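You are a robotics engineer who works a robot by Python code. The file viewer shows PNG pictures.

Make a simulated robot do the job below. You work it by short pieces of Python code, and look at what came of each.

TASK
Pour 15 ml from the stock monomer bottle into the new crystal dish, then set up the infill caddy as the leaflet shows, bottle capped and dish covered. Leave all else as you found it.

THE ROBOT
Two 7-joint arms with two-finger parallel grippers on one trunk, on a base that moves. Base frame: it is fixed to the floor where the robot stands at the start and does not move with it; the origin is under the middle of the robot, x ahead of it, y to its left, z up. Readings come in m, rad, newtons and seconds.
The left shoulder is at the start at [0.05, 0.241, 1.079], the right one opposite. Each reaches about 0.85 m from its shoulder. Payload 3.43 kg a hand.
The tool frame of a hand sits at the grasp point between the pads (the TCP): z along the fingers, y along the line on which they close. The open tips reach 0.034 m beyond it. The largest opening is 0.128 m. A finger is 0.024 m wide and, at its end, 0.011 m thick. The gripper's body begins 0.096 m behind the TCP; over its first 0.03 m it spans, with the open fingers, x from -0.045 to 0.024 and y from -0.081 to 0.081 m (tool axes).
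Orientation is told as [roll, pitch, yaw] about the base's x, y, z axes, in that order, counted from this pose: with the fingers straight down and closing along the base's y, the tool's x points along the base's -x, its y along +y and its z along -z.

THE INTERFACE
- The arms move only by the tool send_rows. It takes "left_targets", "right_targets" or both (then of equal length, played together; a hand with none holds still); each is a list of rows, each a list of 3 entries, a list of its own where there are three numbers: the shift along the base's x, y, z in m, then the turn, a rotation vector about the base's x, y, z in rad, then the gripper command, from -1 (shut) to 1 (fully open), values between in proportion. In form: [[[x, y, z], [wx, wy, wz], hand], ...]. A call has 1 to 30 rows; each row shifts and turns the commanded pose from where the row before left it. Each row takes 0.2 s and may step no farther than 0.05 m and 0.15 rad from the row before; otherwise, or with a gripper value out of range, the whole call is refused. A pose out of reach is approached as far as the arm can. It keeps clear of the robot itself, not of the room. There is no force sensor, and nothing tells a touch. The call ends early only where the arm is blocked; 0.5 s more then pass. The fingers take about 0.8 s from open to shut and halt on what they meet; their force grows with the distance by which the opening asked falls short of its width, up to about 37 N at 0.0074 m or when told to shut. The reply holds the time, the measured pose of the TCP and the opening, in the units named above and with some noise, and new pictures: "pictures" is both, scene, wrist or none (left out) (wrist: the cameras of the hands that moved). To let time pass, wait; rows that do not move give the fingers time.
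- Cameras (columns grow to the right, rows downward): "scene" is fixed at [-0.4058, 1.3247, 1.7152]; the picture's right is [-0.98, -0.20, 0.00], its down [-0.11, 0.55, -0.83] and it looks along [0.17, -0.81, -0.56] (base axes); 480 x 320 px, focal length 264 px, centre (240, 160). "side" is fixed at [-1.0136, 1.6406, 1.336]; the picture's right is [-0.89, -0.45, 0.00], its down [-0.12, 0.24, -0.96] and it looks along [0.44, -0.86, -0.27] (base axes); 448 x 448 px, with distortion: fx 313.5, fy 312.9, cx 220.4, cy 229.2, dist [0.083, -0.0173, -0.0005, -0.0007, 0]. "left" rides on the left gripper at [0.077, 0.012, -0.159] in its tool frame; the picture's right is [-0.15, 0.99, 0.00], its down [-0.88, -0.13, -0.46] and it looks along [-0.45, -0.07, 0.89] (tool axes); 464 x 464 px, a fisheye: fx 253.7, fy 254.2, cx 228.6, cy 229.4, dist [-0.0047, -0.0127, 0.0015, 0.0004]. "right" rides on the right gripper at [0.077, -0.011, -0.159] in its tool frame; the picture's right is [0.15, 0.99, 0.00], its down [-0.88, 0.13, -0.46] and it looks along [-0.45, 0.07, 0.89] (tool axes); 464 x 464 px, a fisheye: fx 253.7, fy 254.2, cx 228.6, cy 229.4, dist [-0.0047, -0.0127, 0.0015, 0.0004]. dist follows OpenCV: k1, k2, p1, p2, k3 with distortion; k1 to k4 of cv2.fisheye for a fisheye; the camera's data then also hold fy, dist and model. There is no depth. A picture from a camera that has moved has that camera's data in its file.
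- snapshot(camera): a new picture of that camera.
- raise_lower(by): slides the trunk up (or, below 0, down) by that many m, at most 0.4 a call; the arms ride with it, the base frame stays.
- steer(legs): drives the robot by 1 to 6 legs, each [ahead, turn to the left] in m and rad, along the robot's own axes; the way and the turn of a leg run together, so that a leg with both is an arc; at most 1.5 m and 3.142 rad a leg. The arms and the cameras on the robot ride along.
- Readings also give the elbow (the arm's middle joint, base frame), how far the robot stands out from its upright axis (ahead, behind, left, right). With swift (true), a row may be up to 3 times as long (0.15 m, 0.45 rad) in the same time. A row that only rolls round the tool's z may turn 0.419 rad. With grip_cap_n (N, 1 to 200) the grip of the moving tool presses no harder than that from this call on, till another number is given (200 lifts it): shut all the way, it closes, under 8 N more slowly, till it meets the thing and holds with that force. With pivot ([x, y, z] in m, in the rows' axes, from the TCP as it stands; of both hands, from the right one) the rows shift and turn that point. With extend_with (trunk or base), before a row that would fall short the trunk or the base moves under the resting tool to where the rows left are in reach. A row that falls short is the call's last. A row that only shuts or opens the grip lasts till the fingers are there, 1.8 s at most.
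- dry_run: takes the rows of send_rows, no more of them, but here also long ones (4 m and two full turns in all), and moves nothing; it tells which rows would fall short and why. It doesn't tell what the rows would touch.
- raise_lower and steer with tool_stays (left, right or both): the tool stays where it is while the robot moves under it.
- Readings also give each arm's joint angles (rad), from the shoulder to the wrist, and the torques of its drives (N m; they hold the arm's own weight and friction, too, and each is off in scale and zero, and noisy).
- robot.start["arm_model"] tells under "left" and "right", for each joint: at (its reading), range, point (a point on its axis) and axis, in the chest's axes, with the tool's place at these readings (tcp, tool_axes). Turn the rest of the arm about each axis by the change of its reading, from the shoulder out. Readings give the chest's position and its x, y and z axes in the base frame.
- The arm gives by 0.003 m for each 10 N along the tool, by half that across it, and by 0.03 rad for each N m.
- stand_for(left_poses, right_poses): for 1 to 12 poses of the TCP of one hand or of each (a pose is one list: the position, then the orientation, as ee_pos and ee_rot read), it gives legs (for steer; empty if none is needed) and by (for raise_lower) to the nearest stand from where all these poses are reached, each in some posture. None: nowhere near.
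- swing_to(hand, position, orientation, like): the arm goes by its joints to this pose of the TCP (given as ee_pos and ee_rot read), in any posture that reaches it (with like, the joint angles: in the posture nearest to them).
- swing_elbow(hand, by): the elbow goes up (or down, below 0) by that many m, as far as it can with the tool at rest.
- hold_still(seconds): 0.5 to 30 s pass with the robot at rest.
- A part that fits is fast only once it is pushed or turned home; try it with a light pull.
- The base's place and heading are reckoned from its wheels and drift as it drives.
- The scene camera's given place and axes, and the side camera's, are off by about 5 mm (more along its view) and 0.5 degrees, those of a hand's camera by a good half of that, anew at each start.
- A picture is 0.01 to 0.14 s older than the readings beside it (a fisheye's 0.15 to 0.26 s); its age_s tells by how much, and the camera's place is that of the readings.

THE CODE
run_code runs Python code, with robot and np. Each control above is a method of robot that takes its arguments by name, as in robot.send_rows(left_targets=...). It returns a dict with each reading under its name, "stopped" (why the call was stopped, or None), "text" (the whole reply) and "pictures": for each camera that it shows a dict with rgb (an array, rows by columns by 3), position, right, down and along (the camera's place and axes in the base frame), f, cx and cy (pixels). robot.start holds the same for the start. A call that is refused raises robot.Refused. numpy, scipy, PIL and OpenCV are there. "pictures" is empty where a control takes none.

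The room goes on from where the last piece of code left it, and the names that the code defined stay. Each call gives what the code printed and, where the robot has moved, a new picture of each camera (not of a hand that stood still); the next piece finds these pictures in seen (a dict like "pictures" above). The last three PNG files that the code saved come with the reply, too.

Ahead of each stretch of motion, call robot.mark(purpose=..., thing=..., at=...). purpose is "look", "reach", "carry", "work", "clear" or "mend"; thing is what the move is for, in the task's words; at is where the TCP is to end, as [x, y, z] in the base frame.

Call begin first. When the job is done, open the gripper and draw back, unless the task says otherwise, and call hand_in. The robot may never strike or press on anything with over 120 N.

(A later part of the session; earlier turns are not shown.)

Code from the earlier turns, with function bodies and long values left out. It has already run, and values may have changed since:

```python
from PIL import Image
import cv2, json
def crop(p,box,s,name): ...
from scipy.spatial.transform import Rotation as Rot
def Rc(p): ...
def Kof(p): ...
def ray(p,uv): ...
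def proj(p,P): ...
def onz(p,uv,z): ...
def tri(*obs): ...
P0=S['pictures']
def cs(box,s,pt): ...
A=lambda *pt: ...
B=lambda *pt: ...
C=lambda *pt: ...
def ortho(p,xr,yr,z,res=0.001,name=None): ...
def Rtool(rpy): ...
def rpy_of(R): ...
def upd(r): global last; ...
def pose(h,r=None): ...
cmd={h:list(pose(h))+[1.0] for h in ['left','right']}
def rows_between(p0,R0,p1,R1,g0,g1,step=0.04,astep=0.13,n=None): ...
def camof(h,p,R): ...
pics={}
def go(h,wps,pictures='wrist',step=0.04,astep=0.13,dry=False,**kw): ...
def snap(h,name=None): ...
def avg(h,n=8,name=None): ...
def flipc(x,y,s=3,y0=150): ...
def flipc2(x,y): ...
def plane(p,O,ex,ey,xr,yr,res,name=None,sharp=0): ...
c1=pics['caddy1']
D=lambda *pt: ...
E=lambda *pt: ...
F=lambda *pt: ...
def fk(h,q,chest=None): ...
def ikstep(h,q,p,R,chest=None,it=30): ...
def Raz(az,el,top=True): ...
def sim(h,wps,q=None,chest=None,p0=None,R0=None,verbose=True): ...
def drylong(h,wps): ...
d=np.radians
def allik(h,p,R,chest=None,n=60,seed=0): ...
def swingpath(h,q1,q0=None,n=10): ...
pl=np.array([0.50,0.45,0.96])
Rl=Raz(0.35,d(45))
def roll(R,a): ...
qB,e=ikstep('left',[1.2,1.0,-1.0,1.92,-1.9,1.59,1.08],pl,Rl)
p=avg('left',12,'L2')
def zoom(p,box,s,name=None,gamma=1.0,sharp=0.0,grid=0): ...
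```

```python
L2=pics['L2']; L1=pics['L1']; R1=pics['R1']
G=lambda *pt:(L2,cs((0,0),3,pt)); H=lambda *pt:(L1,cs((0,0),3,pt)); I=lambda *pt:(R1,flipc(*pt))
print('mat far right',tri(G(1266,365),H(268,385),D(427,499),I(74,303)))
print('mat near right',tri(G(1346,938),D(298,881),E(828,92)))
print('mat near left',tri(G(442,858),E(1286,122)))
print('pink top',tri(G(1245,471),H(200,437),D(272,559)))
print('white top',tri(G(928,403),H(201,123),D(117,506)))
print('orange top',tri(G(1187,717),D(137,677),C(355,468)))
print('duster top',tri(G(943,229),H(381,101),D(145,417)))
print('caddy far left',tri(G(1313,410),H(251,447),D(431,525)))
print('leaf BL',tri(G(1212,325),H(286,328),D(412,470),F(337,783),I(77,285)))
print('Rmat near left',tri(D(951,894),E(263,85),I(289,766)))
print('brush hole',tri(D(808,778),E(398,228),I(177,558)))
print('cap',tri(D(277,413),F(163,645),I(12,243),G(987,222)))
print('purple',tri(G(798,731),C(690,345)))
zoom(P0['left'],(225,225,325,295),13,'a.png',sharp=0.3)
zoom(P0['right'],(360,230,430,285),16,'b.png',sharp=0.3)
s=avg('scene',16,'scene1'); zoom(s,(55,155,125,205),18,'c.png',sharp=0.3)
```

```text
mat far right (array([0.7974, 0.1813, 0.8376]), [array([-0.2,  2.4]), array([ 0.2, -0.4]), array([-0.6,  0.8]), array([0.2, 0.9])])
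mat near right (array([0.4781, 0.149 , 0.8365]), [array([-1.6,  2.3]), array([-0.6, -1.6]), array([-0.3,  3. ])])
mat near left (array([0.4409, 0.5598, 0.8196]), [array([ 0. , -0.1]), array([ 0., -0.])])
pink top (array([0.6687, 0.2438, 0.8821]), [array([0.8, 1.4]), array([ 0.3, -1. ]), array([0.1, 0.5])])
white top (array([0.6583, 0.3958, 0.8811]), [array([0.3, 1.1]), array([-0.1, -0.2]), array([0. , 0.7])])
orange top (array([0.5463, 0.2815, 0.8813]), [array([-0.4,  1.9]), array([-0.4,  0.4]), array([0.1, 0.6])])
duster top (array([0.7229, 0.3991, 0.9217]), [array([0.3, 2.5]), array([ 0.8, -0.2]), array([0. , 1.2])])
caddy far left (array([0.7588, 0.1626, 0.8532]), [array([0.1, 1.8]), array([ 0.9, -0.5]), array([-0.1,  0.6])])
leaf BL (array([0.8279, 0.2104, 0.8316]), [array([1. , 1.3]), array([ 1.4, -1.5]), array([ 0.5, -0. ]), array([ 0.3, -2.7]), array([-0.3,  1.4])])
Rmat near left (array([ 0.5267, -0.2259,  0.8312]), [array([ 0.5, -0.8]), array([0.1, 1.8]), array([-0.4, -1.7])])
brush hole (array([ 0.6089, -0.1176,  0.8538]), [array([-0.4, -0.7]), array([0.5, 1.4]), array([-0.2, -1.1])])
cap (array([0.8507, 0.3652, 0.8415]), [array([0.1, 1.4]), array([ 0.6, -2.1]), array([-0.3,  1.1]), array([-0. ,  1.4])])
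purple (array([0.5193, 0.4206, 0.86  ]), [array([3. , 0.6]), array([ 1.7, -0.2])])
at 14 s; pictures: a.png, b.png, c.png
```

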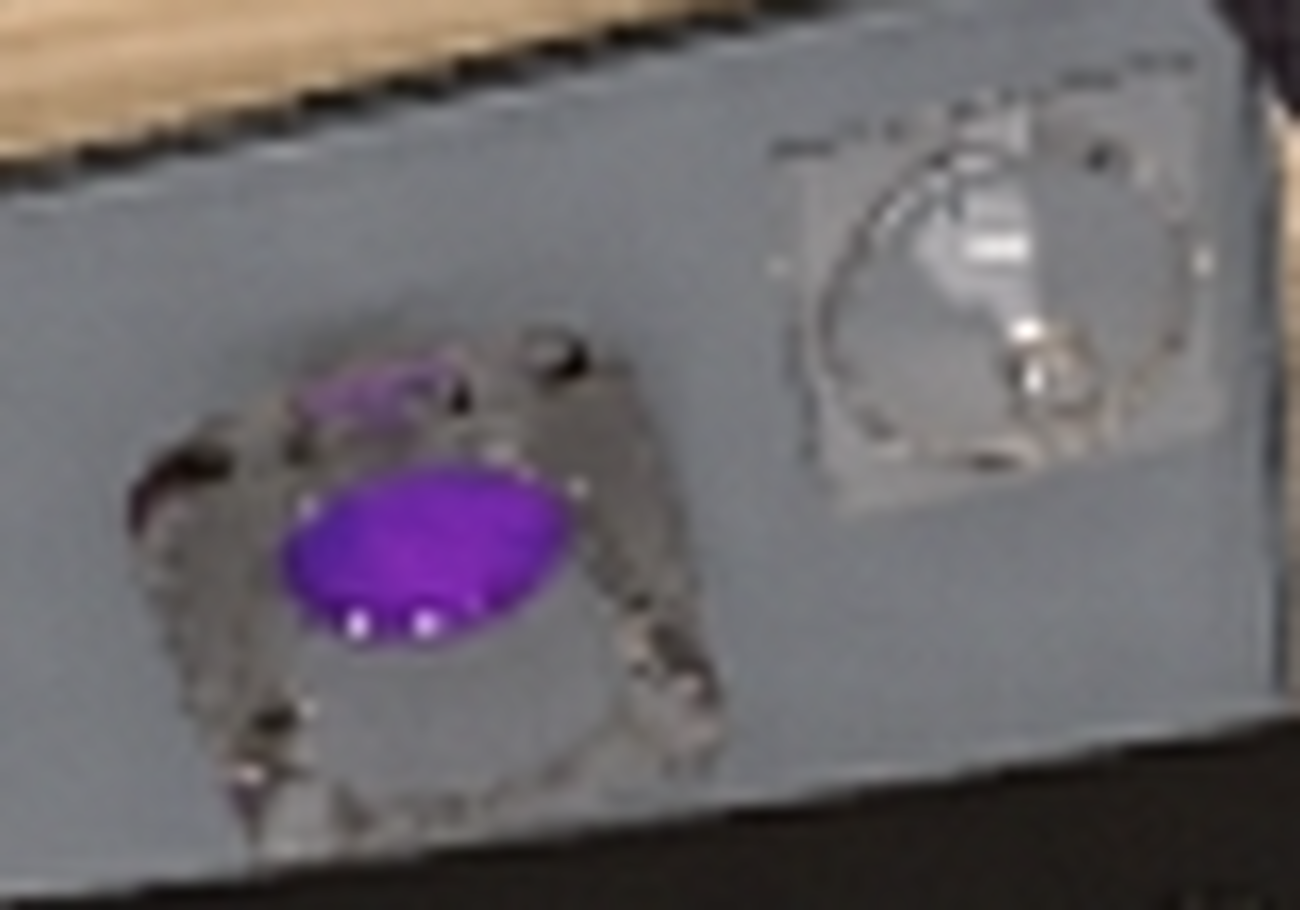

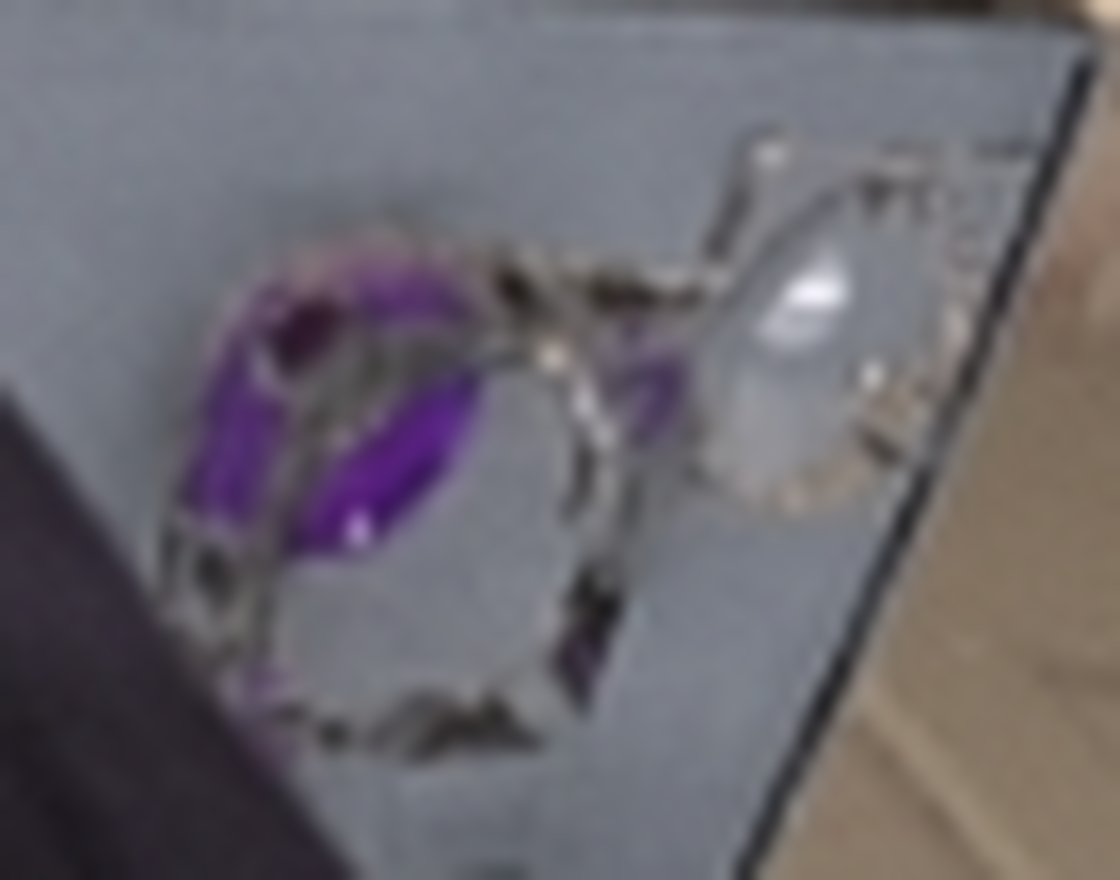

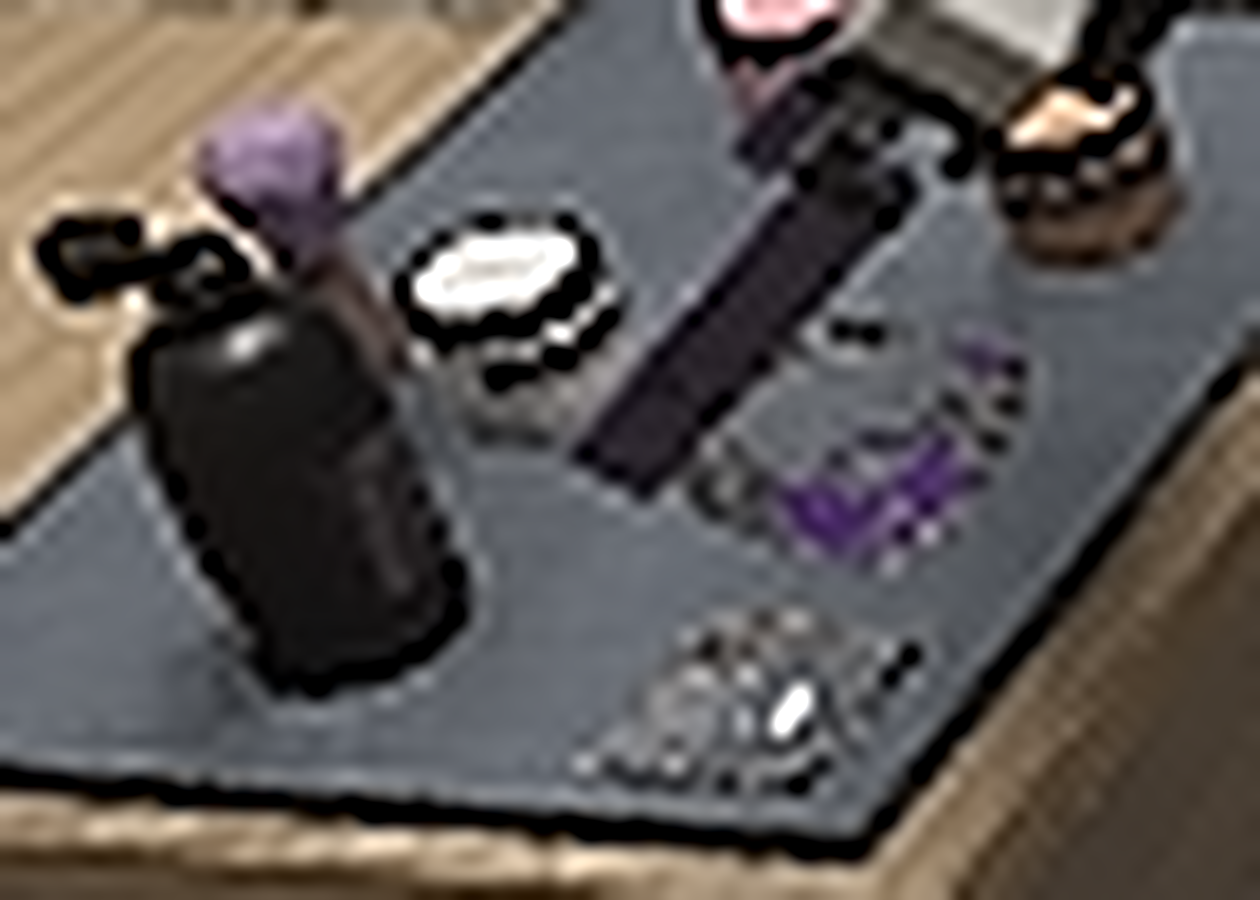

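```python
rs=[robot.snapshot(camera='left') for _ in range(8)]
print(rs[0].keys())
print(np.std([r['pictures']['left']['position'] for r in rs],0),np.std([r['pictures']['left']['along'] for r in rs],0))
print([r['text'] for r in rs[:2]])
pics['R0']=P0['right']; pics['L0']=P0['left']
phi=0.095
def bench(phi): return np.array([np.sin(phi),-np.cos(phi),0]),np.array([np.cos(phi),np.sin(phi),0])
bx,by=bench(phi)
plane(c1,np.array([0.64,-0.02,0.853]),bx,by,(-0.2,0.2),(-0.14,0.14),0.0003,'a.png')
plane(R1,np.array([0.64,-0.02,0.853]),bx,by,(-0.2,0.2),(-0.14,0.14),0.0003,'b.png')
plane(L1,np.array([0.64,-0.02,0.853]),bx,by,(-0.2,0.2),(-0.14,0.14),0.0003,'c.png')
```

```text
dict_keys(['stopped', 'text', 'taken', 'pictures'])
[0. 0. 0.] [0. 0. 0.]
['taken', 'taken']
at 14 s; pictures: a.png, b.png, c.png
```

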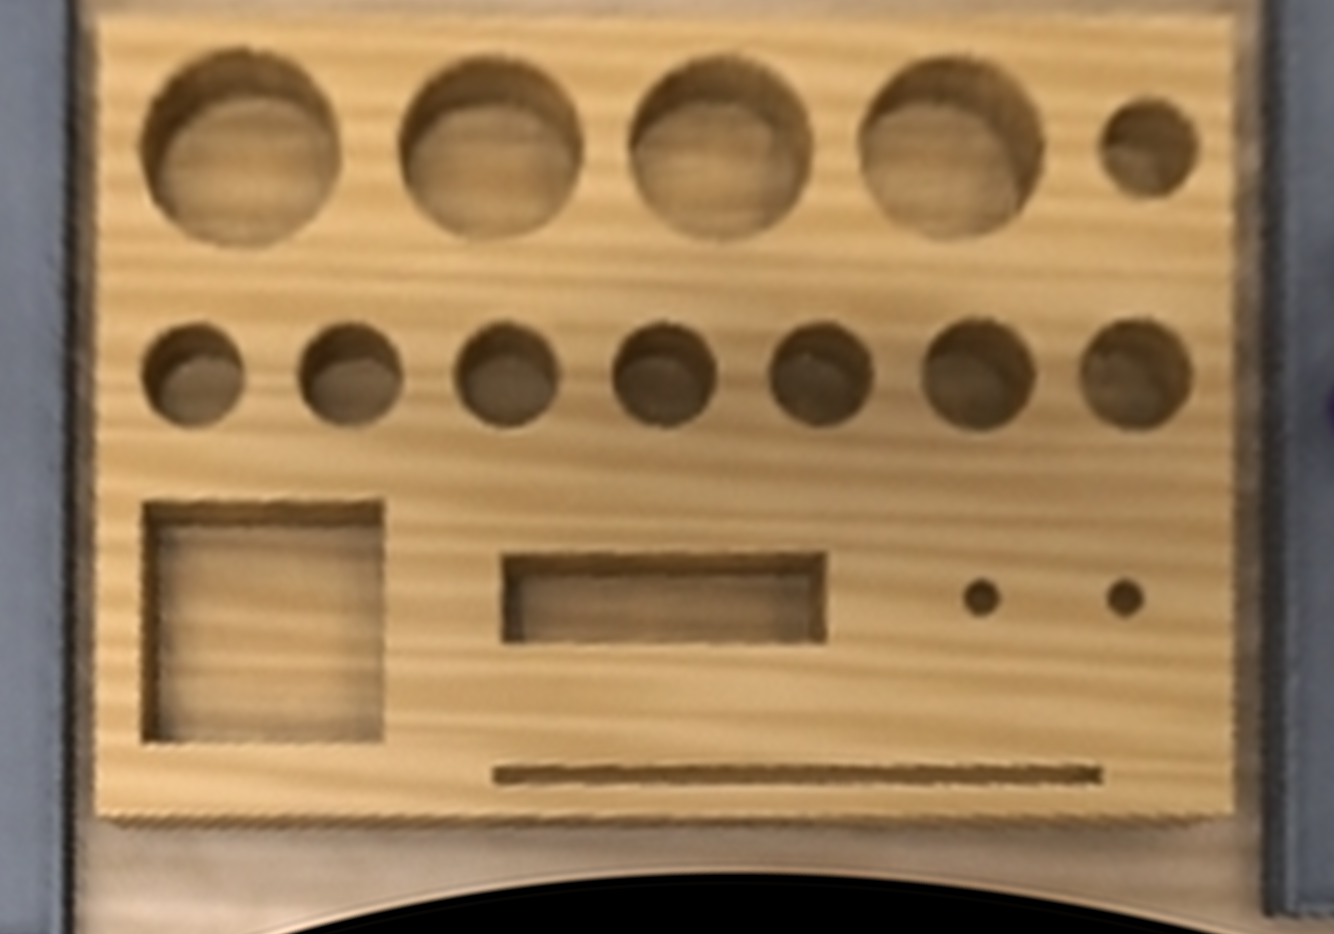

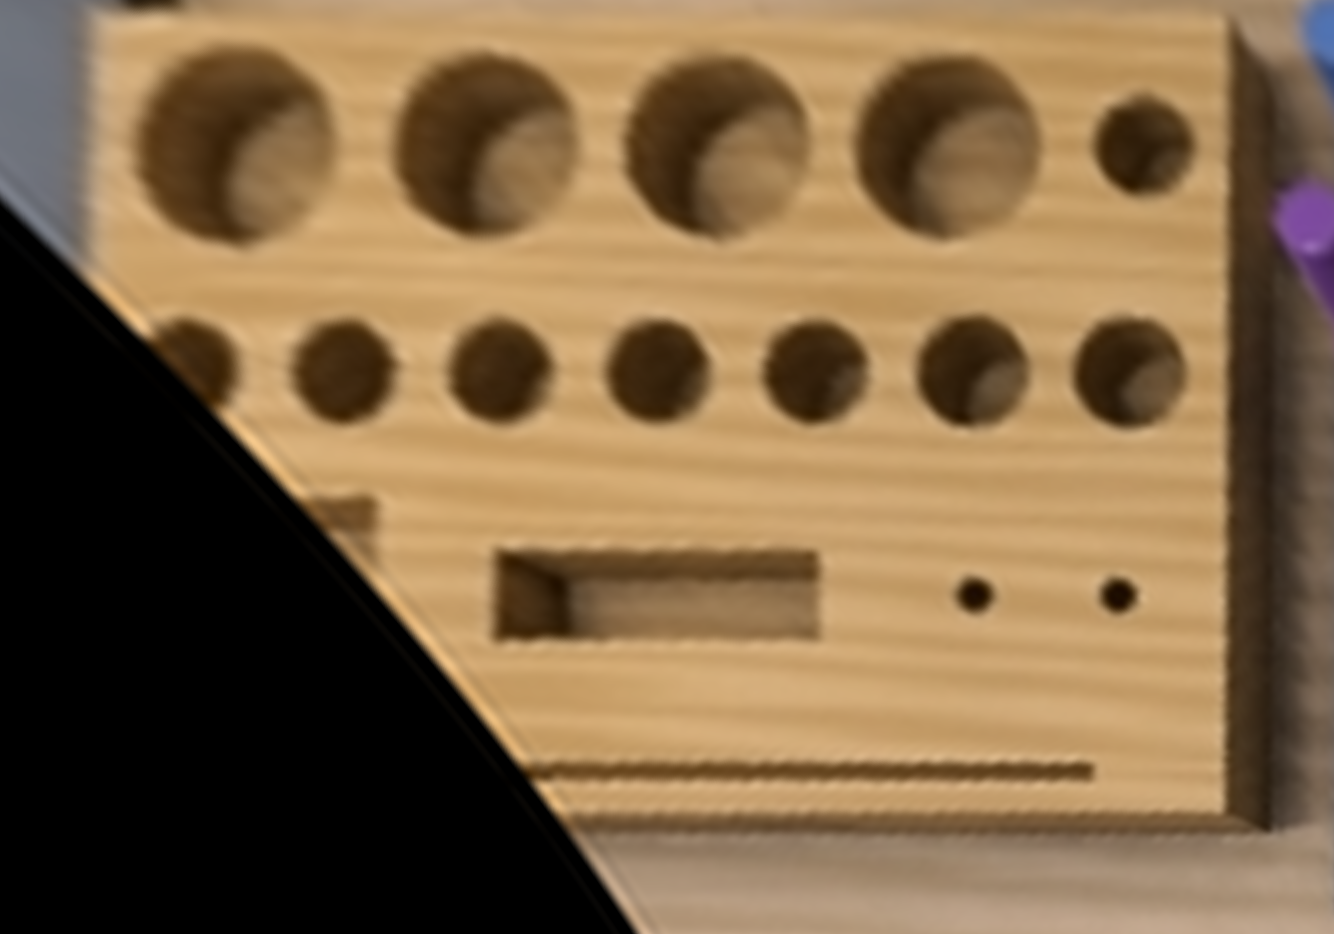

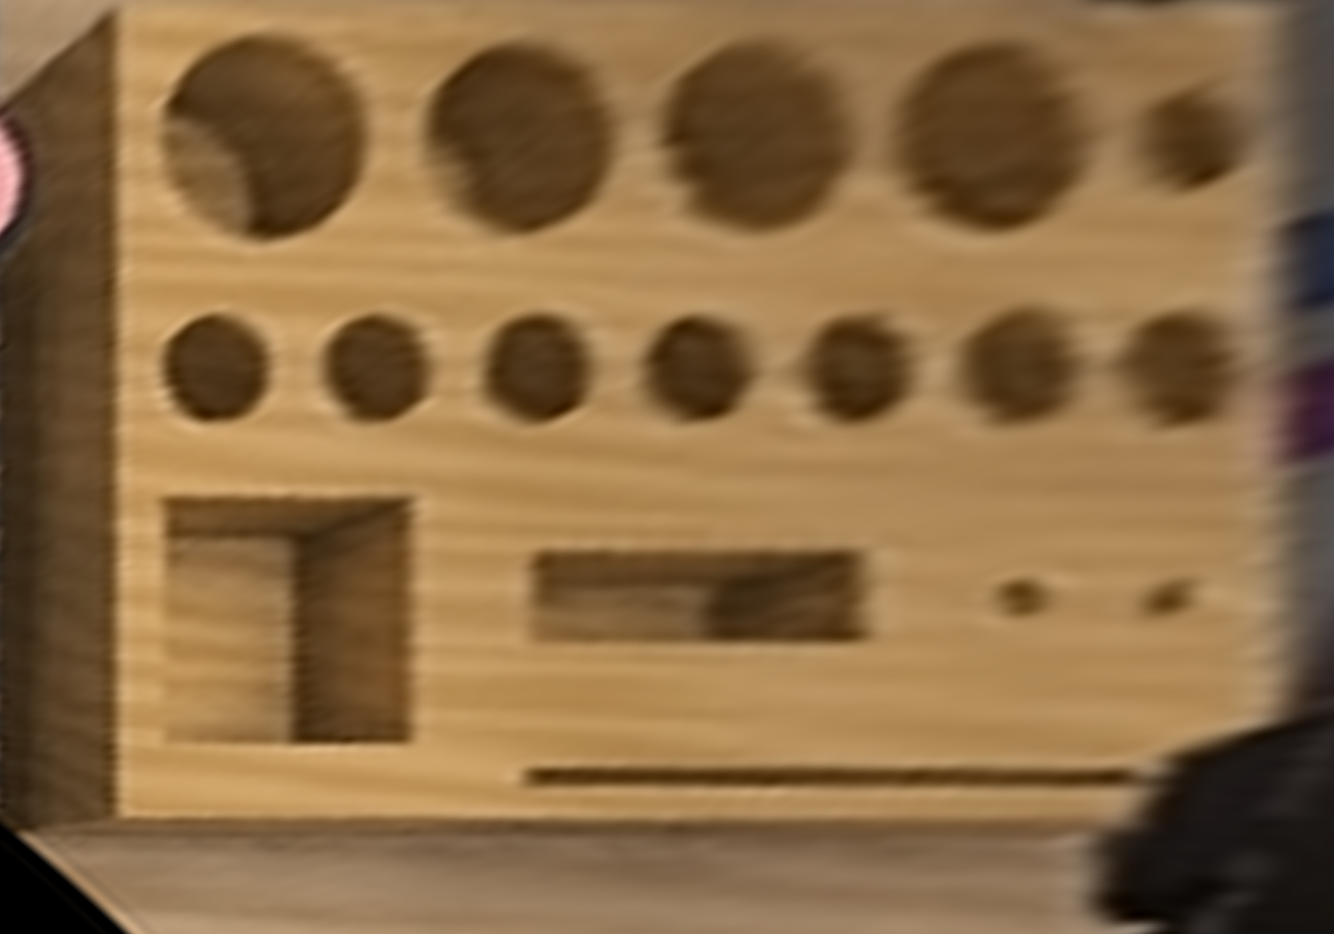

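```python
from scipy.optimize import least_squares
from scipy import ndimage as ndi
def cu(px): return (px-665)*0.0003
def cvv(py): return (414-py)*0.0003
PAR={}   # name -> (value, sigma)
def setp(n,v,s): PAR[n]=[np.array(v,float),np.array(v,float),np.array(s,float)*np.ones(len(v))]
c0=np.array([0.64,-0.02,0.853])+bx*(-0.0005)+by*0.016
setp('caddy0',[c0[0],c0[1],0.853,0.095],[1,1,1,1])
holes={'bottle':(241,147,100),'pink':(491,147,92),'white':(721,147,92),'orange':(952,147,92),'duster':(1149,148,49),
 's1':(193,374,52),'s2':(351,374,52),'s3':(508,374,52),'s4':(664,374,52),'s5':(821,374,52),'t1':(978,374,56),'t2':(1136,374,56),'b1':(981,597,18),'b2':(1125,597,18)}
for k,(a,b,c) in holes.items(): setp('h_'+k,[cu(a),cvv(b),c*0.0003],0.01)
rects={'sq':(142,384,742,500),'buf':(502,827,643,552),'slot':(493,1102,785,766)}
for k,(a,b,c,e) in rects.items(): setp('r_'+k,[cu(a),cu(b),cvv(c),cvv(e)],0.01)
setp('outline',[0.17,0.12],0.01)
for h in ['left','right']: setp('cam_'+h,[0]*6,[0.003]*3+[0.005]*3)
def V(n): return PAR[n][0]
def cad(u,v,w=0,c='caddy0',V=V):
    x,y,z,ph=V(c); a,b=bench(ph)
    return np.array([x,y,z])+np.multiply.outer(u,a)+np.multiply.outer(v,b)+np.multiply.outer(np.ones_like(u)*w,[0,0,1.])
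def corr(p,V=V,own=True):
    if p.get('cal'): return p
    h=p['hand']; dl=V('cam_'+h).copy() if 'cam_'+h in PAR else np.zeros(6)
    if own and 'pic_'+p.get('name','') in PAR: dl=dl+V('pic_'+p['name'])
    R=Rc(p); U,_,Vt=np.linalg.svd(R); R=U@Vt
    q=dict(p); q['position']=p['position']+R@dl[:3]; R=R@Rot.from_rotvec(dl[3:]).as_matrix()
    q['right'],q['down'],q['along']=R.T; q['cal']=True
    return q
def circ(n): 
    t=np.linspace(0,2*np.pi,n,endpoint=False); return np.cos(t),np.sin(t)
def curve(name,V,c='caddy0'):
    """points and points a little outside (bright side) of the curve"""
    e=0.0005
    if name.startswith('h_'):
        u,v,r=V(name); cx_,sy_=circ(32 if holes[name[2:]][2]>80 else 20 if holes[name[2:]][2]>30 else 8)
        f=lambda rr,dt=0:cad(u+rr*(cx_-dt*sy_),v+rr*(sy_+dt*cx_),0,c,V)
        return f(r),f(r+e),f(r,0.02)
    if name.startswith('r_') or name=='outline':
        if name=='outline': a,b=V(name); u0,u1,v0,v1=-a,a,-b,b; e=-e
        else: u0,u1,v0,v1=V(name)
        nu={'r_sq':10,'r_buf':12,'r_slot':20,'outline':24}[name]; nv={'r_sq':10,'r_buf':4,'r_slot':1,'outline':16}[name]
        su=(np.arange(nu)+1)/(nu+1); sv=(np.arange(nv)+1)/(nv+1)
        U=np.r_[u0+(u1-u0)*su,u0+(u1-u0)*su,[u0]*nv,[u1]*nv]; W=np.r_[[v0]*nu,[v1]*nu,v0+(v1-v0)*sv,v0+(v1-v0)*sv]
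        dU=np.r_[[0]*2*nu,[-e]*nv,[e]*nv]; dW=np.r_[[-e]*nu,[e]*nu,[0]*2*nv]
        return cad(U,W,0,c,V),cad(U+dU,W+dW,0,c,V),cad(U+dW,W-dU,0,c,V)
    if name.startswith('disc_'):
        x,y,z,r=V(name); cx_,sy_=circ(24)
        f=lambda rr,dt=0:np.stack([x+rr*(cx_-dt*sy_),y+rr*(sy_+dt*cx_),z+0*cx_],-1)
        return f(r),f(r-e),f(r,0.02)
def gray(p):
    if 'g' not in p: p['g']=p.get('f32',p['rgb'].astype(np.float32))@np.array([0.45,0.4,0.15],np.float32)
    return p['g']
def gripmask(h,open_=True):
    m=np.ones((464,464),np.uint8)
    if h=='left':
        cv2.fillPoly(m,[np.array([(0,345),(45,322),(58,296),(112,228),(140,200),(156,202),(163,232),(130,298),(340,268),(302,212),(302,178),(320,177),(352,196),(400,255),(430,255),(464,330),(464,464),(0,464)])],0)
    else:
        cv2.fillPoly(m,[np.array([(0,330),(28,280),(50,252),(62,253),(110,196),(142,177),(158,178),(158,212),(120,268),(330,292),(296,232),(300,200),(320,200),(350,228),(400,292),(415,322),(464,345),(464,464),(0,464)])],0)
    yy,xx=np.mgrid[:464,:464]; m[np.hypot(xx-228.6,yy-229.4)>258]=0; m[:3]=0; m[-3:]=0; m[:,:3]=0; m[:,-3:]=0
    return m
GM={h:gripmask(h) for h in ['left','right']}
def findedges(g,uv,n,rng,thr=6,pol=1):
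    s=np.arange(-rng-1,rng+1.01,0.25); t=np.stack([-n[:,1],n[:,0]],-1)
    pr=0
    for o in (-0.7,0,0.7):
        pts=uv[:,None]+s[None,:,None]*n[:,None]+o*t[:,None]
        pr=pr+ndi.map_coordinates(g,[pts[...,1],pts[...,0]],order=3,mode='nearest')/3
    gr=ndi.gaussian_filter1d(pr,1.5,axis=1,order=1)*4
    gr=gr*pol if pol else abs(gr)
    sc=gr*np.exp(-0.5*(s/(rng*1.2))**2); sc[:,:4]=0; sc[:,-4:]=0
    i=sc.argmax(1); k=np.arange(len(uv))
    for _ in range(3):
        i=np.clip(i,2,len(s)-3); i=i+(gr[k,i+1]>gr[k,i])*1-(gr[k,i-1]>gr[k,i])*1
    i=np.clip(i,1,len(s)-2)
    a,b,c=gr[k,i-1],gr[k,i],gr[k,i+1]; off=s[i]+0.25*np.clip(0.5*(a-c)/np.minimum(a-2*b+c,-1e-6),-1,1)
    return uv+off[:,None]*n,(b>thr)&(abs(off)<rng)
def normals(q,P,Po,Pt):
    uv=proj(q,P); t=proj(q,Pt)-uv; t/=np.linalg.norm(t,axis=1)[:,None]; n=np.stack([-t[:,1],t[:,0]],-1)
    o=proj(q,Po)-uv; n*=np.sign((n*o).sum(1))[:,None]
    return uv,n,np.abs((n*o).sum(1))
VIEWS={}
def addview(name,h,curves,c='caddy0',mask=None,sig=(0.0004,0.001)):
    p=pics[name]; p['hand']=h; p['name']=name
    VIEWS[name]=dict(curves=curves,c=c,mask=GM[h] if mask is None else mask); setp('pic_'+name,[0]*6,[sig[0]]*3+[sig[1]]*3)
def measure(name,rng):
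    v=VIEWS[name]; p=pics[name]; q=corr(p); obs=[]
    for cn in v['curves']:
        uv,n,sc=normals(q,*curve(cn,V,v['c']))
        ii=np.clip(uv.round().astype(int),0,463); ok=(v['mask'][ii[:,1],ii[:,0]]>0)&(sc>0.13)
        if not ok.any(): continue
        e,good=findedges(gray(p),uv,n,rng); ok&=good
        if ok.sum()>2: obs.append((cn,np.where(ok)[0],e[ok],n[ok]))
    v['obs']=obs
PTS=[]  # (param name, [(pic name, uv)], sigma px)
def solve(free=None,views=None,verbose=True):
    views=views or list(VIEWS); names=[n for n in PAR if (free is None or n in free)]
    idx={}; k=0
    for n in names: idx[n]=slice(k,k+len(V(n))); k+=len(V(n))
    x0=np.concatenate([V(n) for n in names]); mu=np.concatenate([PAR[n][1] for n in names]); sg=np.concatenate([PAR[n][2] for n in names])
    blocks=[]
    for vn in views:
        for cn,ii,e,n in VIEWS[vn]['obs']:
            deps=[cn,'cam_'+pics[vn]['hand'],'pic_'+vn]+([] if cn.startswith('disc_') else [VIEWS[vn]['c']])
            blocks.append((vn,deps,lambda W,vn=vn,cn=cn,ii=ii,e=e,n=n:((proj(corr(pics[vn],W),curve(cn,W,VIEWS[vn]['c'])[0][ii])-e)*n).sum(1)/0.5))
    for pn,ob,s in PTS:
        for vn,uv in ob:
            if vn in views: blocks.append((vn+'_pts',[pn,'cam_'+pics[vn]['hand'],'pic_'+vn],lambda W,vn=vn,pn=pn,uv=uv,s=s:(proj(corr(pics[vn],W),W(pn))-uv)/s))
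    x=x0.copy()
    for it in range(4):
        Hs=np.diag(1/sg**2); g=(x-mu)/sg**2; st={}
        mk=lambda x:(lambda n:x[idx[n]] if n in idx else V(n))
        for vn,deps,f in blocks:
            r0=f(mk(x)); cols=np.concatenate([np.arange(k)[idx[n]] for n in deps if n in idx]+[np.zeros(0,int)]); st.setdefault(vn,[]).append(r0)
            if not len(cols): continue
            J=np.zeros((len(r0),len(cols)))
            for j,c in enumerate(cols):
                xx=x.copy(); xx[c]+=1e-6; J[:,j]=(f(mk(xx))-r0)/1e-6
            w=1/(1+(r0/1.5)**2) if it else 1/(1+(r0/4)**2)
            Hs[np.ix_(cols,cols)]+=J.T@(J*w[:,None]); g[cols]+=J.T@(w*r0)
        x=x-np.linalg.solve(Hs,g)
    sd=np.sqrt(np.diag(np.linalg.inv(Hs)))
    for n in names: PAR[n][0]=x[idx[n]].copy()
    if verbose: print({k_:(len(np.concatenate(v)),round(float(np.median(abs(np.concatenate(v))))*0.74,2)) for k_,v in st.items()})
    return {n:sd[idx[n]] for n in names}
def showview(name,out,box=(0,0,464,320),s=3):
    im=zoom(pics[name],box,s); q=corr(pics[name]); v=VIEWS[name]
    T=lambda uv:tuple(int(a) for a in ((uv+0.5-np.array(box[:2]))*s))
    for cn in v['curves']:
        for uv in proj(q,curve(cn,V,v['c'])[0]): cv2.circle(im,T(uv),1,(0,255,0),-1)
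    for cn,ii,e,n in v['obs']:
        for uv in e: cv2.circle(im,T(uv),1,(255,0,0),-1)
    Image.fromarray(im).save(out)
CC=['h_'+k for k in holes]+['r_'+k for k in rects]+['outline']
setp('disc_pink',[0.6687,0.2438,0.882,0.02],1);setp('disc_white',[0.6583,0.3958,0.8815,0.02],1);setp('disc_orange',[0.5463,0.2815,0.8815,0.02],1)
addview('caddy1','right',CC+['disc_pink','disc_white','disc_orange'])
addview('R1','right',CC); addview('R0','right',['r_sq','r_buf','r_slot','h_b1','outline']); addview('leaf1','right',['h_bottle'])
addview('L1','left',CC+['disc_pink','disc_white','disc_orange'],sig=(0.001,0.003)); addview('L2','left',['h_bottle','h_s1','disc_pink','disc_white','disc_orange']); addview('L0','left',['disc_orange','r_slot'])
def addpt(n,obs,s=0.7):
    setp('pt_'+n,tri(*obs)[0],1); PTS.append(('pt_'+n,[(p['name'],np.array(uv)) for p,uv in obs],s))
addpt('mfr',[G(1266,365),H(268,385),D(427,499),I(74,303)],1)
addpt('mnr',[G(1346,938),D(298,881),E(828,92)],1)
addpt('mnl',[G(442,858),E(1286,122)],1)
addpt('lbl',[G(1212,325),H(286,328),D(412,470),F(337,783),I(77,285)],1)
addpt('lbr',[H(301,663),D(885,520),F(1123,868),I(470,334)],1)
addpt('rnl',[D(951,894),E(263,85),I(289,766)],1)
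addpt('rfl',[D(877,534),F(1112,889),I(442,346)],1)
addpt('dtop',[G(943,229),H(381,101),D(145,417)],1)
for rng in (3,2.5,1.5,1.2):
    for vn in VIEWS: measure(vn,rng)
    sd=solve()
for n in PAR: print(n,(V(n)*1000).round(1),(sd[n]*1000).round(1))
showview('L1','a.png');showview('L2','b.png');showview('R0','c.png')
```

```text
{'caddy1': (569, 0.15), 'R1': (383, 0.13), 'R0': (105, 0.21), 'leaf1': (4, 1.39), 'L1': (303, 0.13), 'L2': (82, 0.15), 'L0': (22, 0.09), 'L2_pts': (10, 0.27), 'L1_pts': (8, 0.28), 'caddy1_pts': (14, 0.24), 'R1_pts': (10, 0.28), 'R0_pts': (6, 0.34), 'leaf1_pts': (6, 0.67)}
{'caddy1': (569, 0.14), 'R1': (378, 0.13), 'R0': (114, 0.21), 'leaf1': (6, 0.78), 'L1': (298, 0.1), 'L2': (85, 0.11), 'L0': (21, 0.15), 'L2_pts': (10, 0.28), 'L1_pts': (8, 0.29), 'caddy1_pts': (14, 0.25), 'R1_pts': (10, 0.28), 'R0_pts': (6, 0.33), 'leaf1_pts': (6, 0.66)}
{'caddy1': (567, 0.13), 'R1': (374, 0.12), 'R0': (114, 0.21), 'leaf1': (6, 0.78), 'L1': (298, 0.1), 'L2': (85, 0.12), 'L0': (22, 0.14), 'L2_pts': (10, 0.28), 'L1_pts': (8, 0.28), 'caddy1_pts': (14, 0.25), 'R1_pts': (10, 0.28), 'R0_pts': (6, 0.33), 'leaf1_pts': (6, 0.66)}
{'caddy1': (566, 0.14), 'R1': (374, 0.12), 'R0': (114, 0.21), 'leaf1': (5, 0.73), 'L1': (298, 0.1), 'L2': (85, 0.12), 'L0': (22, 0.14), 'L2_pts': (10, 0.28), 'L1_pts': (8, 0.29), 'caddy1_pts': (14, 0.24), 'R1_pts': (10, 0.28), 'R0_pts': (6, 0.33), 'leaf1_pts': (6, 0.63)}
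caddy0 [654.5 -15.9 859.1  97.4] [1.  0.9 0.9 1.3]
h_bottle [-126.7   79.9   30. ] [0.3 0.3 0.1]
h_pink [-51.8  80.   27.6] [0.3 0.3 0.1]
h_white [17.  80.  27.7] [0.3 0.3 0.1]
h_orange [85.9 80.  27.7] [0.3 0.3 0.1]
h_duster [144.8  80.1  14.6] [0.4 0.3 0.2]
h_s1 [-140.8   11.9   15.6] [0.3 0.3 0.2]
h_s2 [-93.8  12.1  15.5] [0.3 0.3 0.2]
h_s3 [-47.1  12.2  15.5] [0.3 0.3 0.2]
h_s4 [-0.  12.2 15.5] [0.3 0.3 0.2]
h_s5 [46.9 12.3 15.5] [0.3 0.3 0.2]
h_t1 [93.8 12.4 16.7] [0.3 0.3 0.2]
h_t2 [140.8  12.3  16.7] [0.3 0.3 0.2]
h_b1 [ 94.6 -54.5   5.1] [0.4 0.4 0.2]
h_b2 [137.6 -54.6   5.1] [0.4 0.4 0.2]
r_sq [-156.2  -83.4  -98.   -25.5] [0.3 0.3 0.3 0.3]
r_buf [-48.4  48.2 -68.1 -41.1] [0.3 0.3 0.3 0.2]
r_slot [ -51.   130.4 -110.  -104.7] [0.6 0.7 0.3 0.3]
outline [169.8 119.7] [0.3 0.3]
cam_left [-0.2  2.1  0.6  2.3  2.6  1.9] [0.6 0.9 0.7 1.9 1.7 1.4]
cam_right [ 1.4  2.2 -3.5 -6.2  1.7 -2. ] [1.2 0.9 0.8 1.6 1.1 1. ]
disc_pink [666.  245.3 886.4  21.1] [1.  0.7 0.9 0.1]
disc_white [654.5 395.3 886.4  21.2] [1.  0.5 1.  0.1]
disc_orange [544.6 282.8 886.6  21. ] [0.8 0.6 0.9 0.1]
pic_caddy1 [-0.2 -0.2  0.1  0.3 -0.1  0.2] [0.3 0.3 0.3 0.8 0.8 0.8]
pic_R1 [-0.1 -0.  -0.  -0.2 -0.4 -0.5] [0.4 0.4 0.4 0.8 0.9 0.8]
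pic_R0 [ 0.2  0.2 -0.  -0.7  0.6 -0.1] [0.4 0.4 0.4 0.9 0.9 0.9]
pic_leaf1 [ 0.1 -0.  -0.1  0.4 -0.1  0.3] [0.4 0.4 0.4 0.9 1.  1. ]
pic_L1 [ 0.5  0.   0.2  1.8 -0.7  2.1] [0.8 0.7 0.9 2.  1.6 2. ]
pic_L2 [-0.   0.  -0.  -0.1  0.4  0.2] [0.4 0.4 0.4 1.  1.  0.9]
pic_L0 [-0.  -0.   0.  -0.  -0.2 -0.4] [0.4 0.4 0.4 1.  1.  0.9]
pt_mfr [795.3 183.2 841.9] [2.1 1.5 2. ]
pt_mnr [478.7 151.5 841.6] [1.3 1.3 2.2]
pt_mnl [440.3 552.  834.3] [1.3 3.1 5.3]
pt_lbl [825.5 211.5 835.4] [2.1 1.3 2. ]
pt_lbr [ 867.8 -206.9  836.3] [2.5 2.  2.3]
pt_rnl [ 528.4 -223.8  836.2] [1.6 1.6 2.2]
pt_rfl [ 846.7 -193.2  839.1] [2.8 1.9 2.7]
pt_dtop [719.8 399.2 925.1] [2.5 1.1 1.9]
at 14 s; pictures: a.png, b.png, c.png
```

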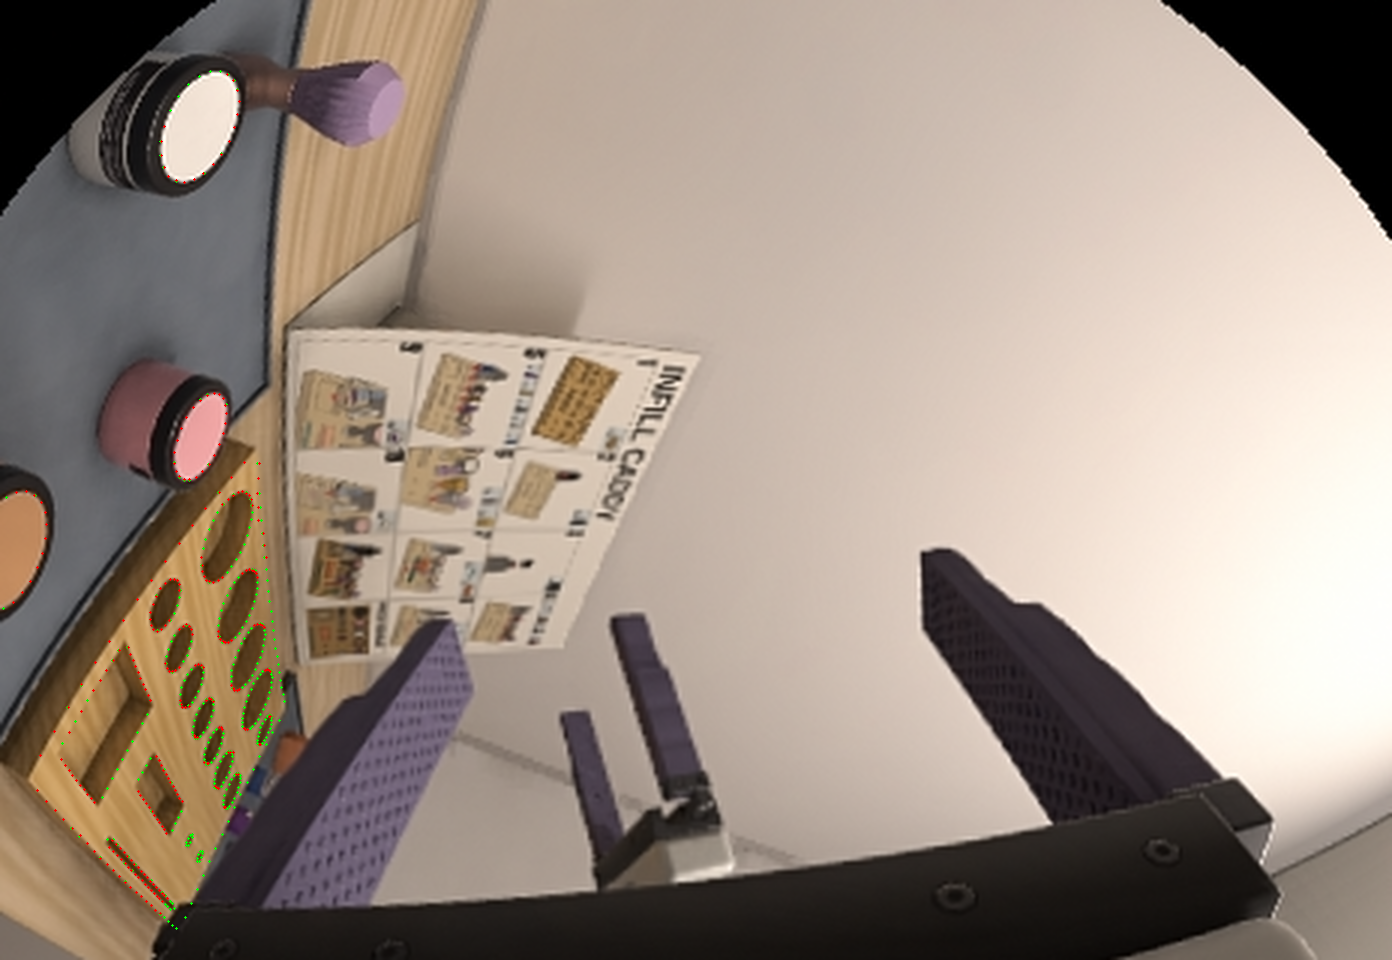

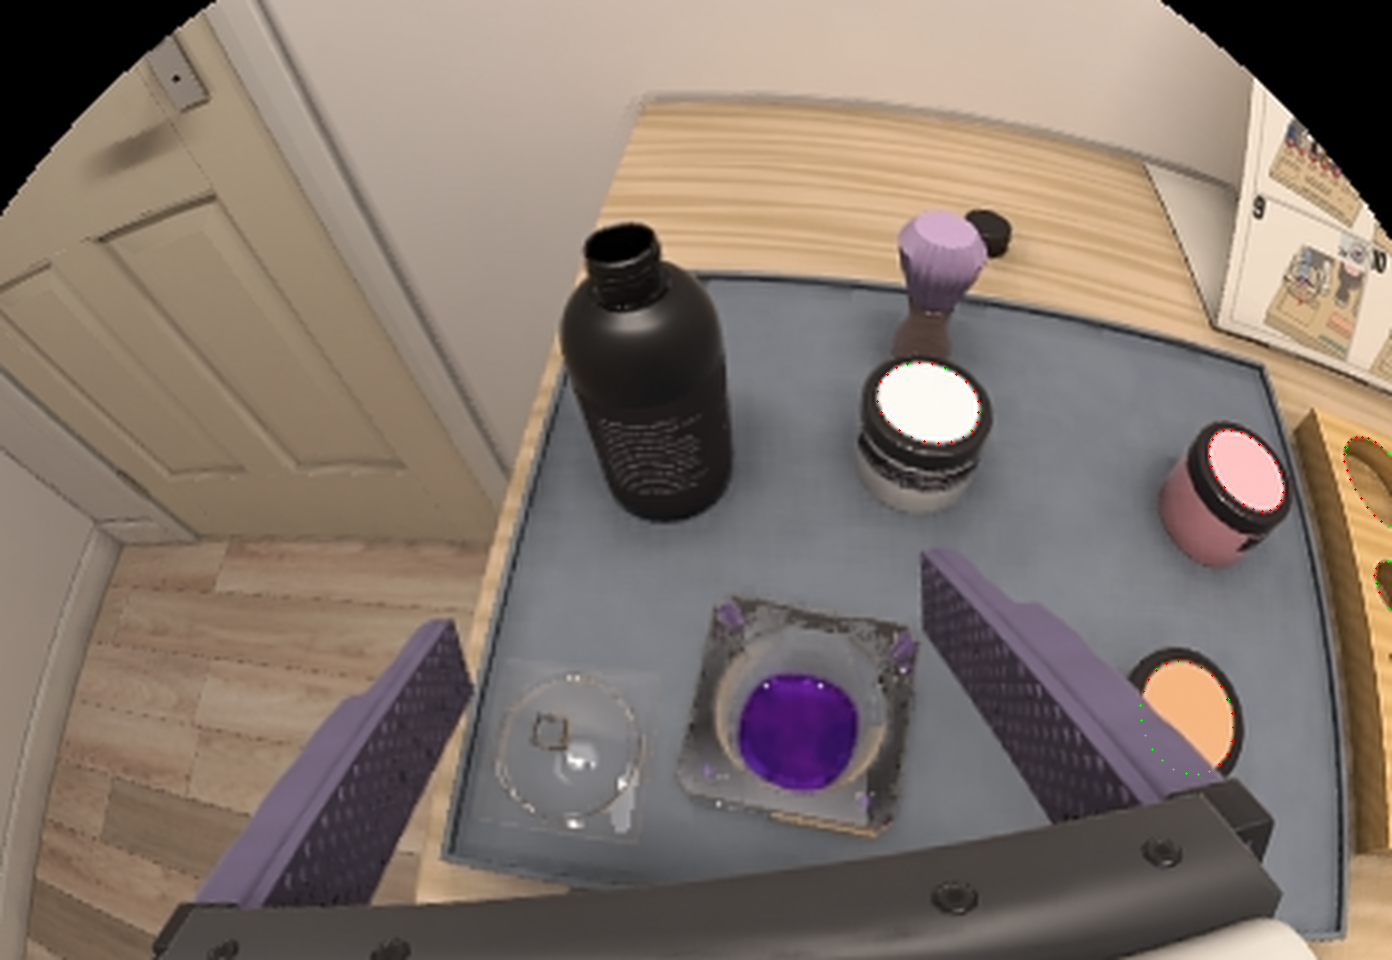

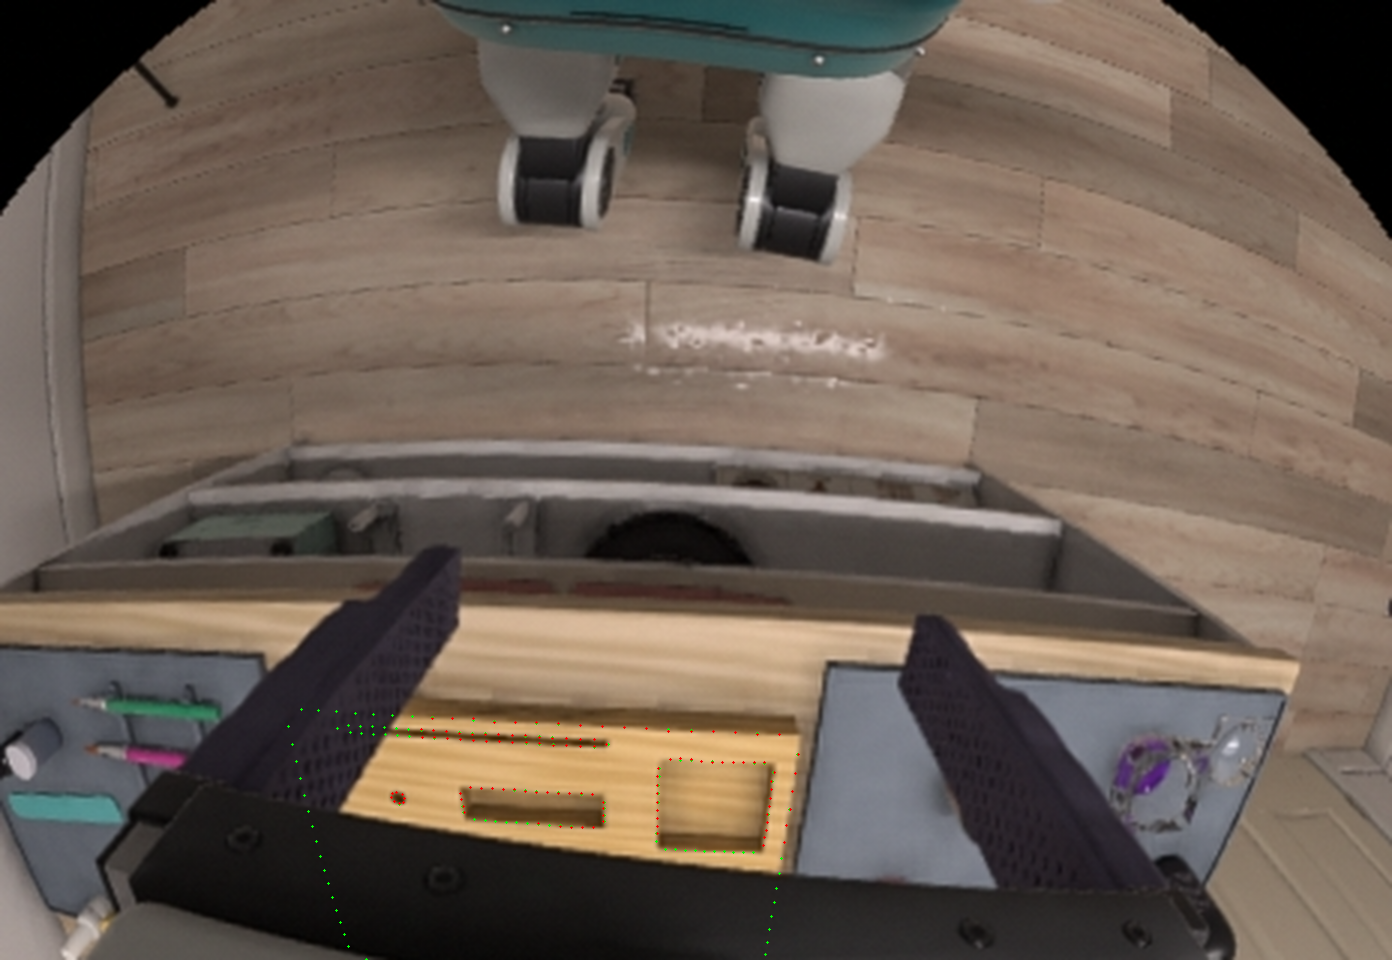

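```python
def cp(n): return corr(pics[n])
def T_(*obs): 
    X,res=tri(*[(corr(p),uv) for p,uv in obs]); return X,res
def overlay(p,curves,box,s,name=None,gamma=1.0,sharp=0.0,col=None):
    q=corr(p); im=zoom(p,box,s,gamma=gamma,sharp=sharp)
    cols=col or [(0,255,0),(255,0,0),(0,255,255),(255,255,0),(255,0,255)]
    for i,P in enumerate(curves):
        uv=(proj(q,np.array(P))+0.5-np.array(box[:2]))*s
        for a in uv.reshape(-1,2): cv2.circle(im,(int(a[0]),int(a[1])),1,cols[i%len(cols)],-1)
    if name: Image.fromarray(im).save(name)
    return im
def ring(c,r,n=60,ax=None):
    a,b=circ(n); c=np.array(c,float)
    if ax is None: e1,e2=np.array([1.,0,0]),np.array([0,1.,0])
    else:
        ax=np.array(ax)/np.linalg.norm(ax); e1=np.cross(ax,[0.3,0.5,0.8]); e1/=np.linalg.norm(e1); e2=np.cross(ax,e1)
    return c+r*(a[:,None]*e1+b[:,None]*e2)
def fitcirc(p,pts,z):
    q=corr(p); X=np.array([onz(q,uv,z)[:2] for uv in pts])
    A_=np.c_[2*X,np.ones(len(X))]; s=np.linalg.lstsq(A_,(X**2).sum(1),rcond=None)[0]
    r=np.sqrt(s[2]+s[0]**2+s[1]**2); return s[:2],r,np.std(np.linalg.norm(X-s[:2],axis=1))
# caddy bottom corner -> table height
top=cad(np.array(-0.17),np.array(0.12)); 
for z in (0.826,0.829,0.832): print(z,(proj(cp('L1'),[top[0],top[1],z])+0.5)*3,(proj(cp('L2'),[top[0],top[1],z])+0.5)*3)
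Zb=lambda x,y:cs((175,65),9,(x,y))
base=[Zb(275,890),Zb(310,937),Zb(370,970),Zb(430,980),Zb(500,968),Zb(570,925),Zb(612,865)]
for z in (0.832,0.836,0.84): print('base',z,fitcirc(L2,base,z))
mouth=[Zb(181,165),Zb(205,122),Zb(260,93),Zb(320,85),Zb(375,100),Zb(392,130),Zb(360,185),Zb(290,212),Zb(220,212)]
for z in (0.95,0.96,0.97,0.98): print('mouth',z,fitcirc(L2,mouth,z))
Zd=lambda x,y:cs((155,190),9,(x,y))
rim=[Zd(752,420),Zd(790,290),Zd(870,205),Zd(1010,175),Zd(1150,210),Zd(1262,350),Zd(1270,450),Zd(1215,580),Zd(1110,660),Zd(1000,675),Zd(860,630),Zd(780,545)]
for z in (0.86,0.87,0.88,0.89): print('rim',z,fitcirc(L2,rim,z),[onz(cp('L2'),Zd(*c),z)[:2] for c in [(775,75),(1368,172),(1272,812),(625,665)]])
pur=[Zd(822,490),Zd(850,385),Zd(920,322),Zd(1000,312),Zd(1090,335),Zd(1165,400),Zd(1180,480),Zd(1150,580),Zd(1080,650),Zd(1010,663),Zd(910,640),Zd(845,580)]
for z in (0.84,0.845,0.85,0.86): print('purple',z,fitcirc(L2,pur,z))
Z0=lambda x,y:cs((225,225),13,(x,y))
pur0=[Z0(283,565),Z0(320,622),Z0(400,648),Z0(480,628),Z0(545,575),Z0(570,520)]
for z in (0.84,0.845,0.85,0.86): print('purple0',z,fitcirc(pics['L0'],pur0,z))
```

```text
0.826 [216.3529 431.8626] [1286.39    438.3564]
0.829 [219.9435 433.2225] [1288.7321  435.5796]
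0.832 [223.5556 434.5921] [1291.0858  432.7807]
base 0.832 (array([0.6342, 0.5034]), np.float64(0.02742305851807252), np.float64(0.0001101139121816938))
base 0.836 (array([0.6316, 0.5022]), np.float64(0.027048726425671805), np.float64(0.00010861082779292007))
base 0.84 (array([0.6291, 0.5011]), np.float64(0.026674394333254685), np.float64(0.00010710774340421125))
mouth 0.95 (array([0.6551, 0.5137]), np.float64(0.012962598558586337), np.float64(0.00020735806870500684))
mouth 0.96 (array([0.6433, 0.5083]), np.float64(0.012222024826785178), np.float64(0.00019551137468977686))
mouth 0.97 (array([0.6314, 0.5029]), np.float64(0.011481451094936404), np.float64(0.00018366468067452341))
mouth 0.98 (array([0.6196, 0.4975]), np.float64(0.010740877363098643), np.float64(0.00017181798665932168))
rim 0.86 (array([0.5262, 0.4233]), np.float64(0.03178926569339977), np.float64(0.00029134150069111517)) [array([0.5643, 0.4615]), array([0.5671, 0.385 ]), array([0.4857, 0.3835]), array([0.4865, 0.4616])]
rim 0.87 (array([0.5233, 0.4231]), np.float64(0.030589827114891936), np.float64(0.00028034891474020235)) [array([0.5599, 0.4599]), array([0.5626, 0.3863]), array([0.4843, 0.3848]), array([0.4851, 0.46  ])]
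rim 0.88 (array([0.5203, 0.4229]), np.float64(0.0293903885363789), np.float64(0.00026935632878931094)) [array([0.5555, 0.4583]), array([0.5581, 0.3875]), array([0.4828, 0.3861]), array([0.4836, 0.4584])]
rim 0.89 (array([0.5174, 0.4228]), np.float64(0.028190949957858022), np.float64(0.0002583637428383674)) [array([0.5511, 0.4567]), array([0.5536, 0.3888]), array([0.4814, 0.3875]), array([0.4821, 0.4568])]
purple 0.84 (array([0.5231, 0.4232]), np.float64(0.023562546909008542), np.float64(0.00040937350030518474))
purple 0.845 (array([0.5218, 0.4231]), np.float64(0.023149218991572313), np.float64(0.00040219237947865743))
purple 0.85 (array([0.5205, 0.4231]), np.float64(0.022735891074127858), np.float64(0.0003950112586521324))
purple 0.86 (array([0.5178, 0.4229]), np.float64(0.02190923523925485), np.float64(0.00038064901699905727))
purple0 0.84 (array([0.5269, 0.4181]), np.float64(0.022640115859125776), np.float64(0.0005426039542522679))
purple0 0.845 (array([0.5233, 0.4179]), np.float64(0.022368016250100563), np.float64(0.0005360826835698905))
purple0 0.85 (array([0.5198, 0.4177]), np.float64(0.02209591664110586), np.float64(0.0005295614128873121))
purple0 0.86 (array([0.5126, 0.4174]), np.float64(0.021551717423071593), np.float64(0.000516518871522549))
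at 14 s; pictures: none, as the robot has not moved
```

```python
print('knob',T_((L2,Zd(258,487)),(pics['L0'],Z0(1055,375))))
print('lid corner',T_((L2,Zd(520,818)),(pics['L0'],Z0(770,150))),T_((L2,Zd(592,305)),(pics['L0'],Z0(835,520))))
def gv(w): return float(np.clip(2*w/0.128-1,-1,1))
bot=np.array([0.631,0.502,0.905]); Rg=Raz(0.30,d(30))
pre=bot-0.075*Rg[:,2]
robot.mark(purpose='reach',thing='stock monomer bottle',at=bot.tolist())
r=go('left',[(pre,Rg,gv(0.095))],step=0.03,astep=0.08)
tq_pre=r['left_joint torques']; print(tq_pre)
p=avg('left',6,'L3'); p['hand']='left'
overlay(p,[ring([0.631,0.502,0.970],0.0115),ring([0.631,0.502,0.836],0.027),ring([0.631,0.502,0.925],0.0285),ring([0.519,0.4229,0.885],0.0288)],(100,40,400,320),4.5,'a.png',gamma=0.7)
```

```text
knob (array([0.4964, 0.5104, 0.8669]), [array([-0.8, -0.4]), array([-0.5, -0.1])])
lid corner (array([0.4672, 0.4737, 0.8423]), [array([-0.9, -0.3]), array([-0.6,  0. ])]) (array([0.5352, 0.4818, 0.8413]), [array([-0.8, -0.3]), array([-0.5, -0. ])])
left at [0.5688 0.4813 0.9417] err [-0.1 -1.5 -0.8] rot err [ 0.004  0.    -0.   ] gap 0.095 q [0.763, 1.429, -0.775, 1.969, -2.539, 0.941, 1.079] t 15.2
[7.77, 7.42, 7.6, 1.18, -0.73, -0.42, 0.08]
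at 15 s; pictures: scene, left, side, a.png
```

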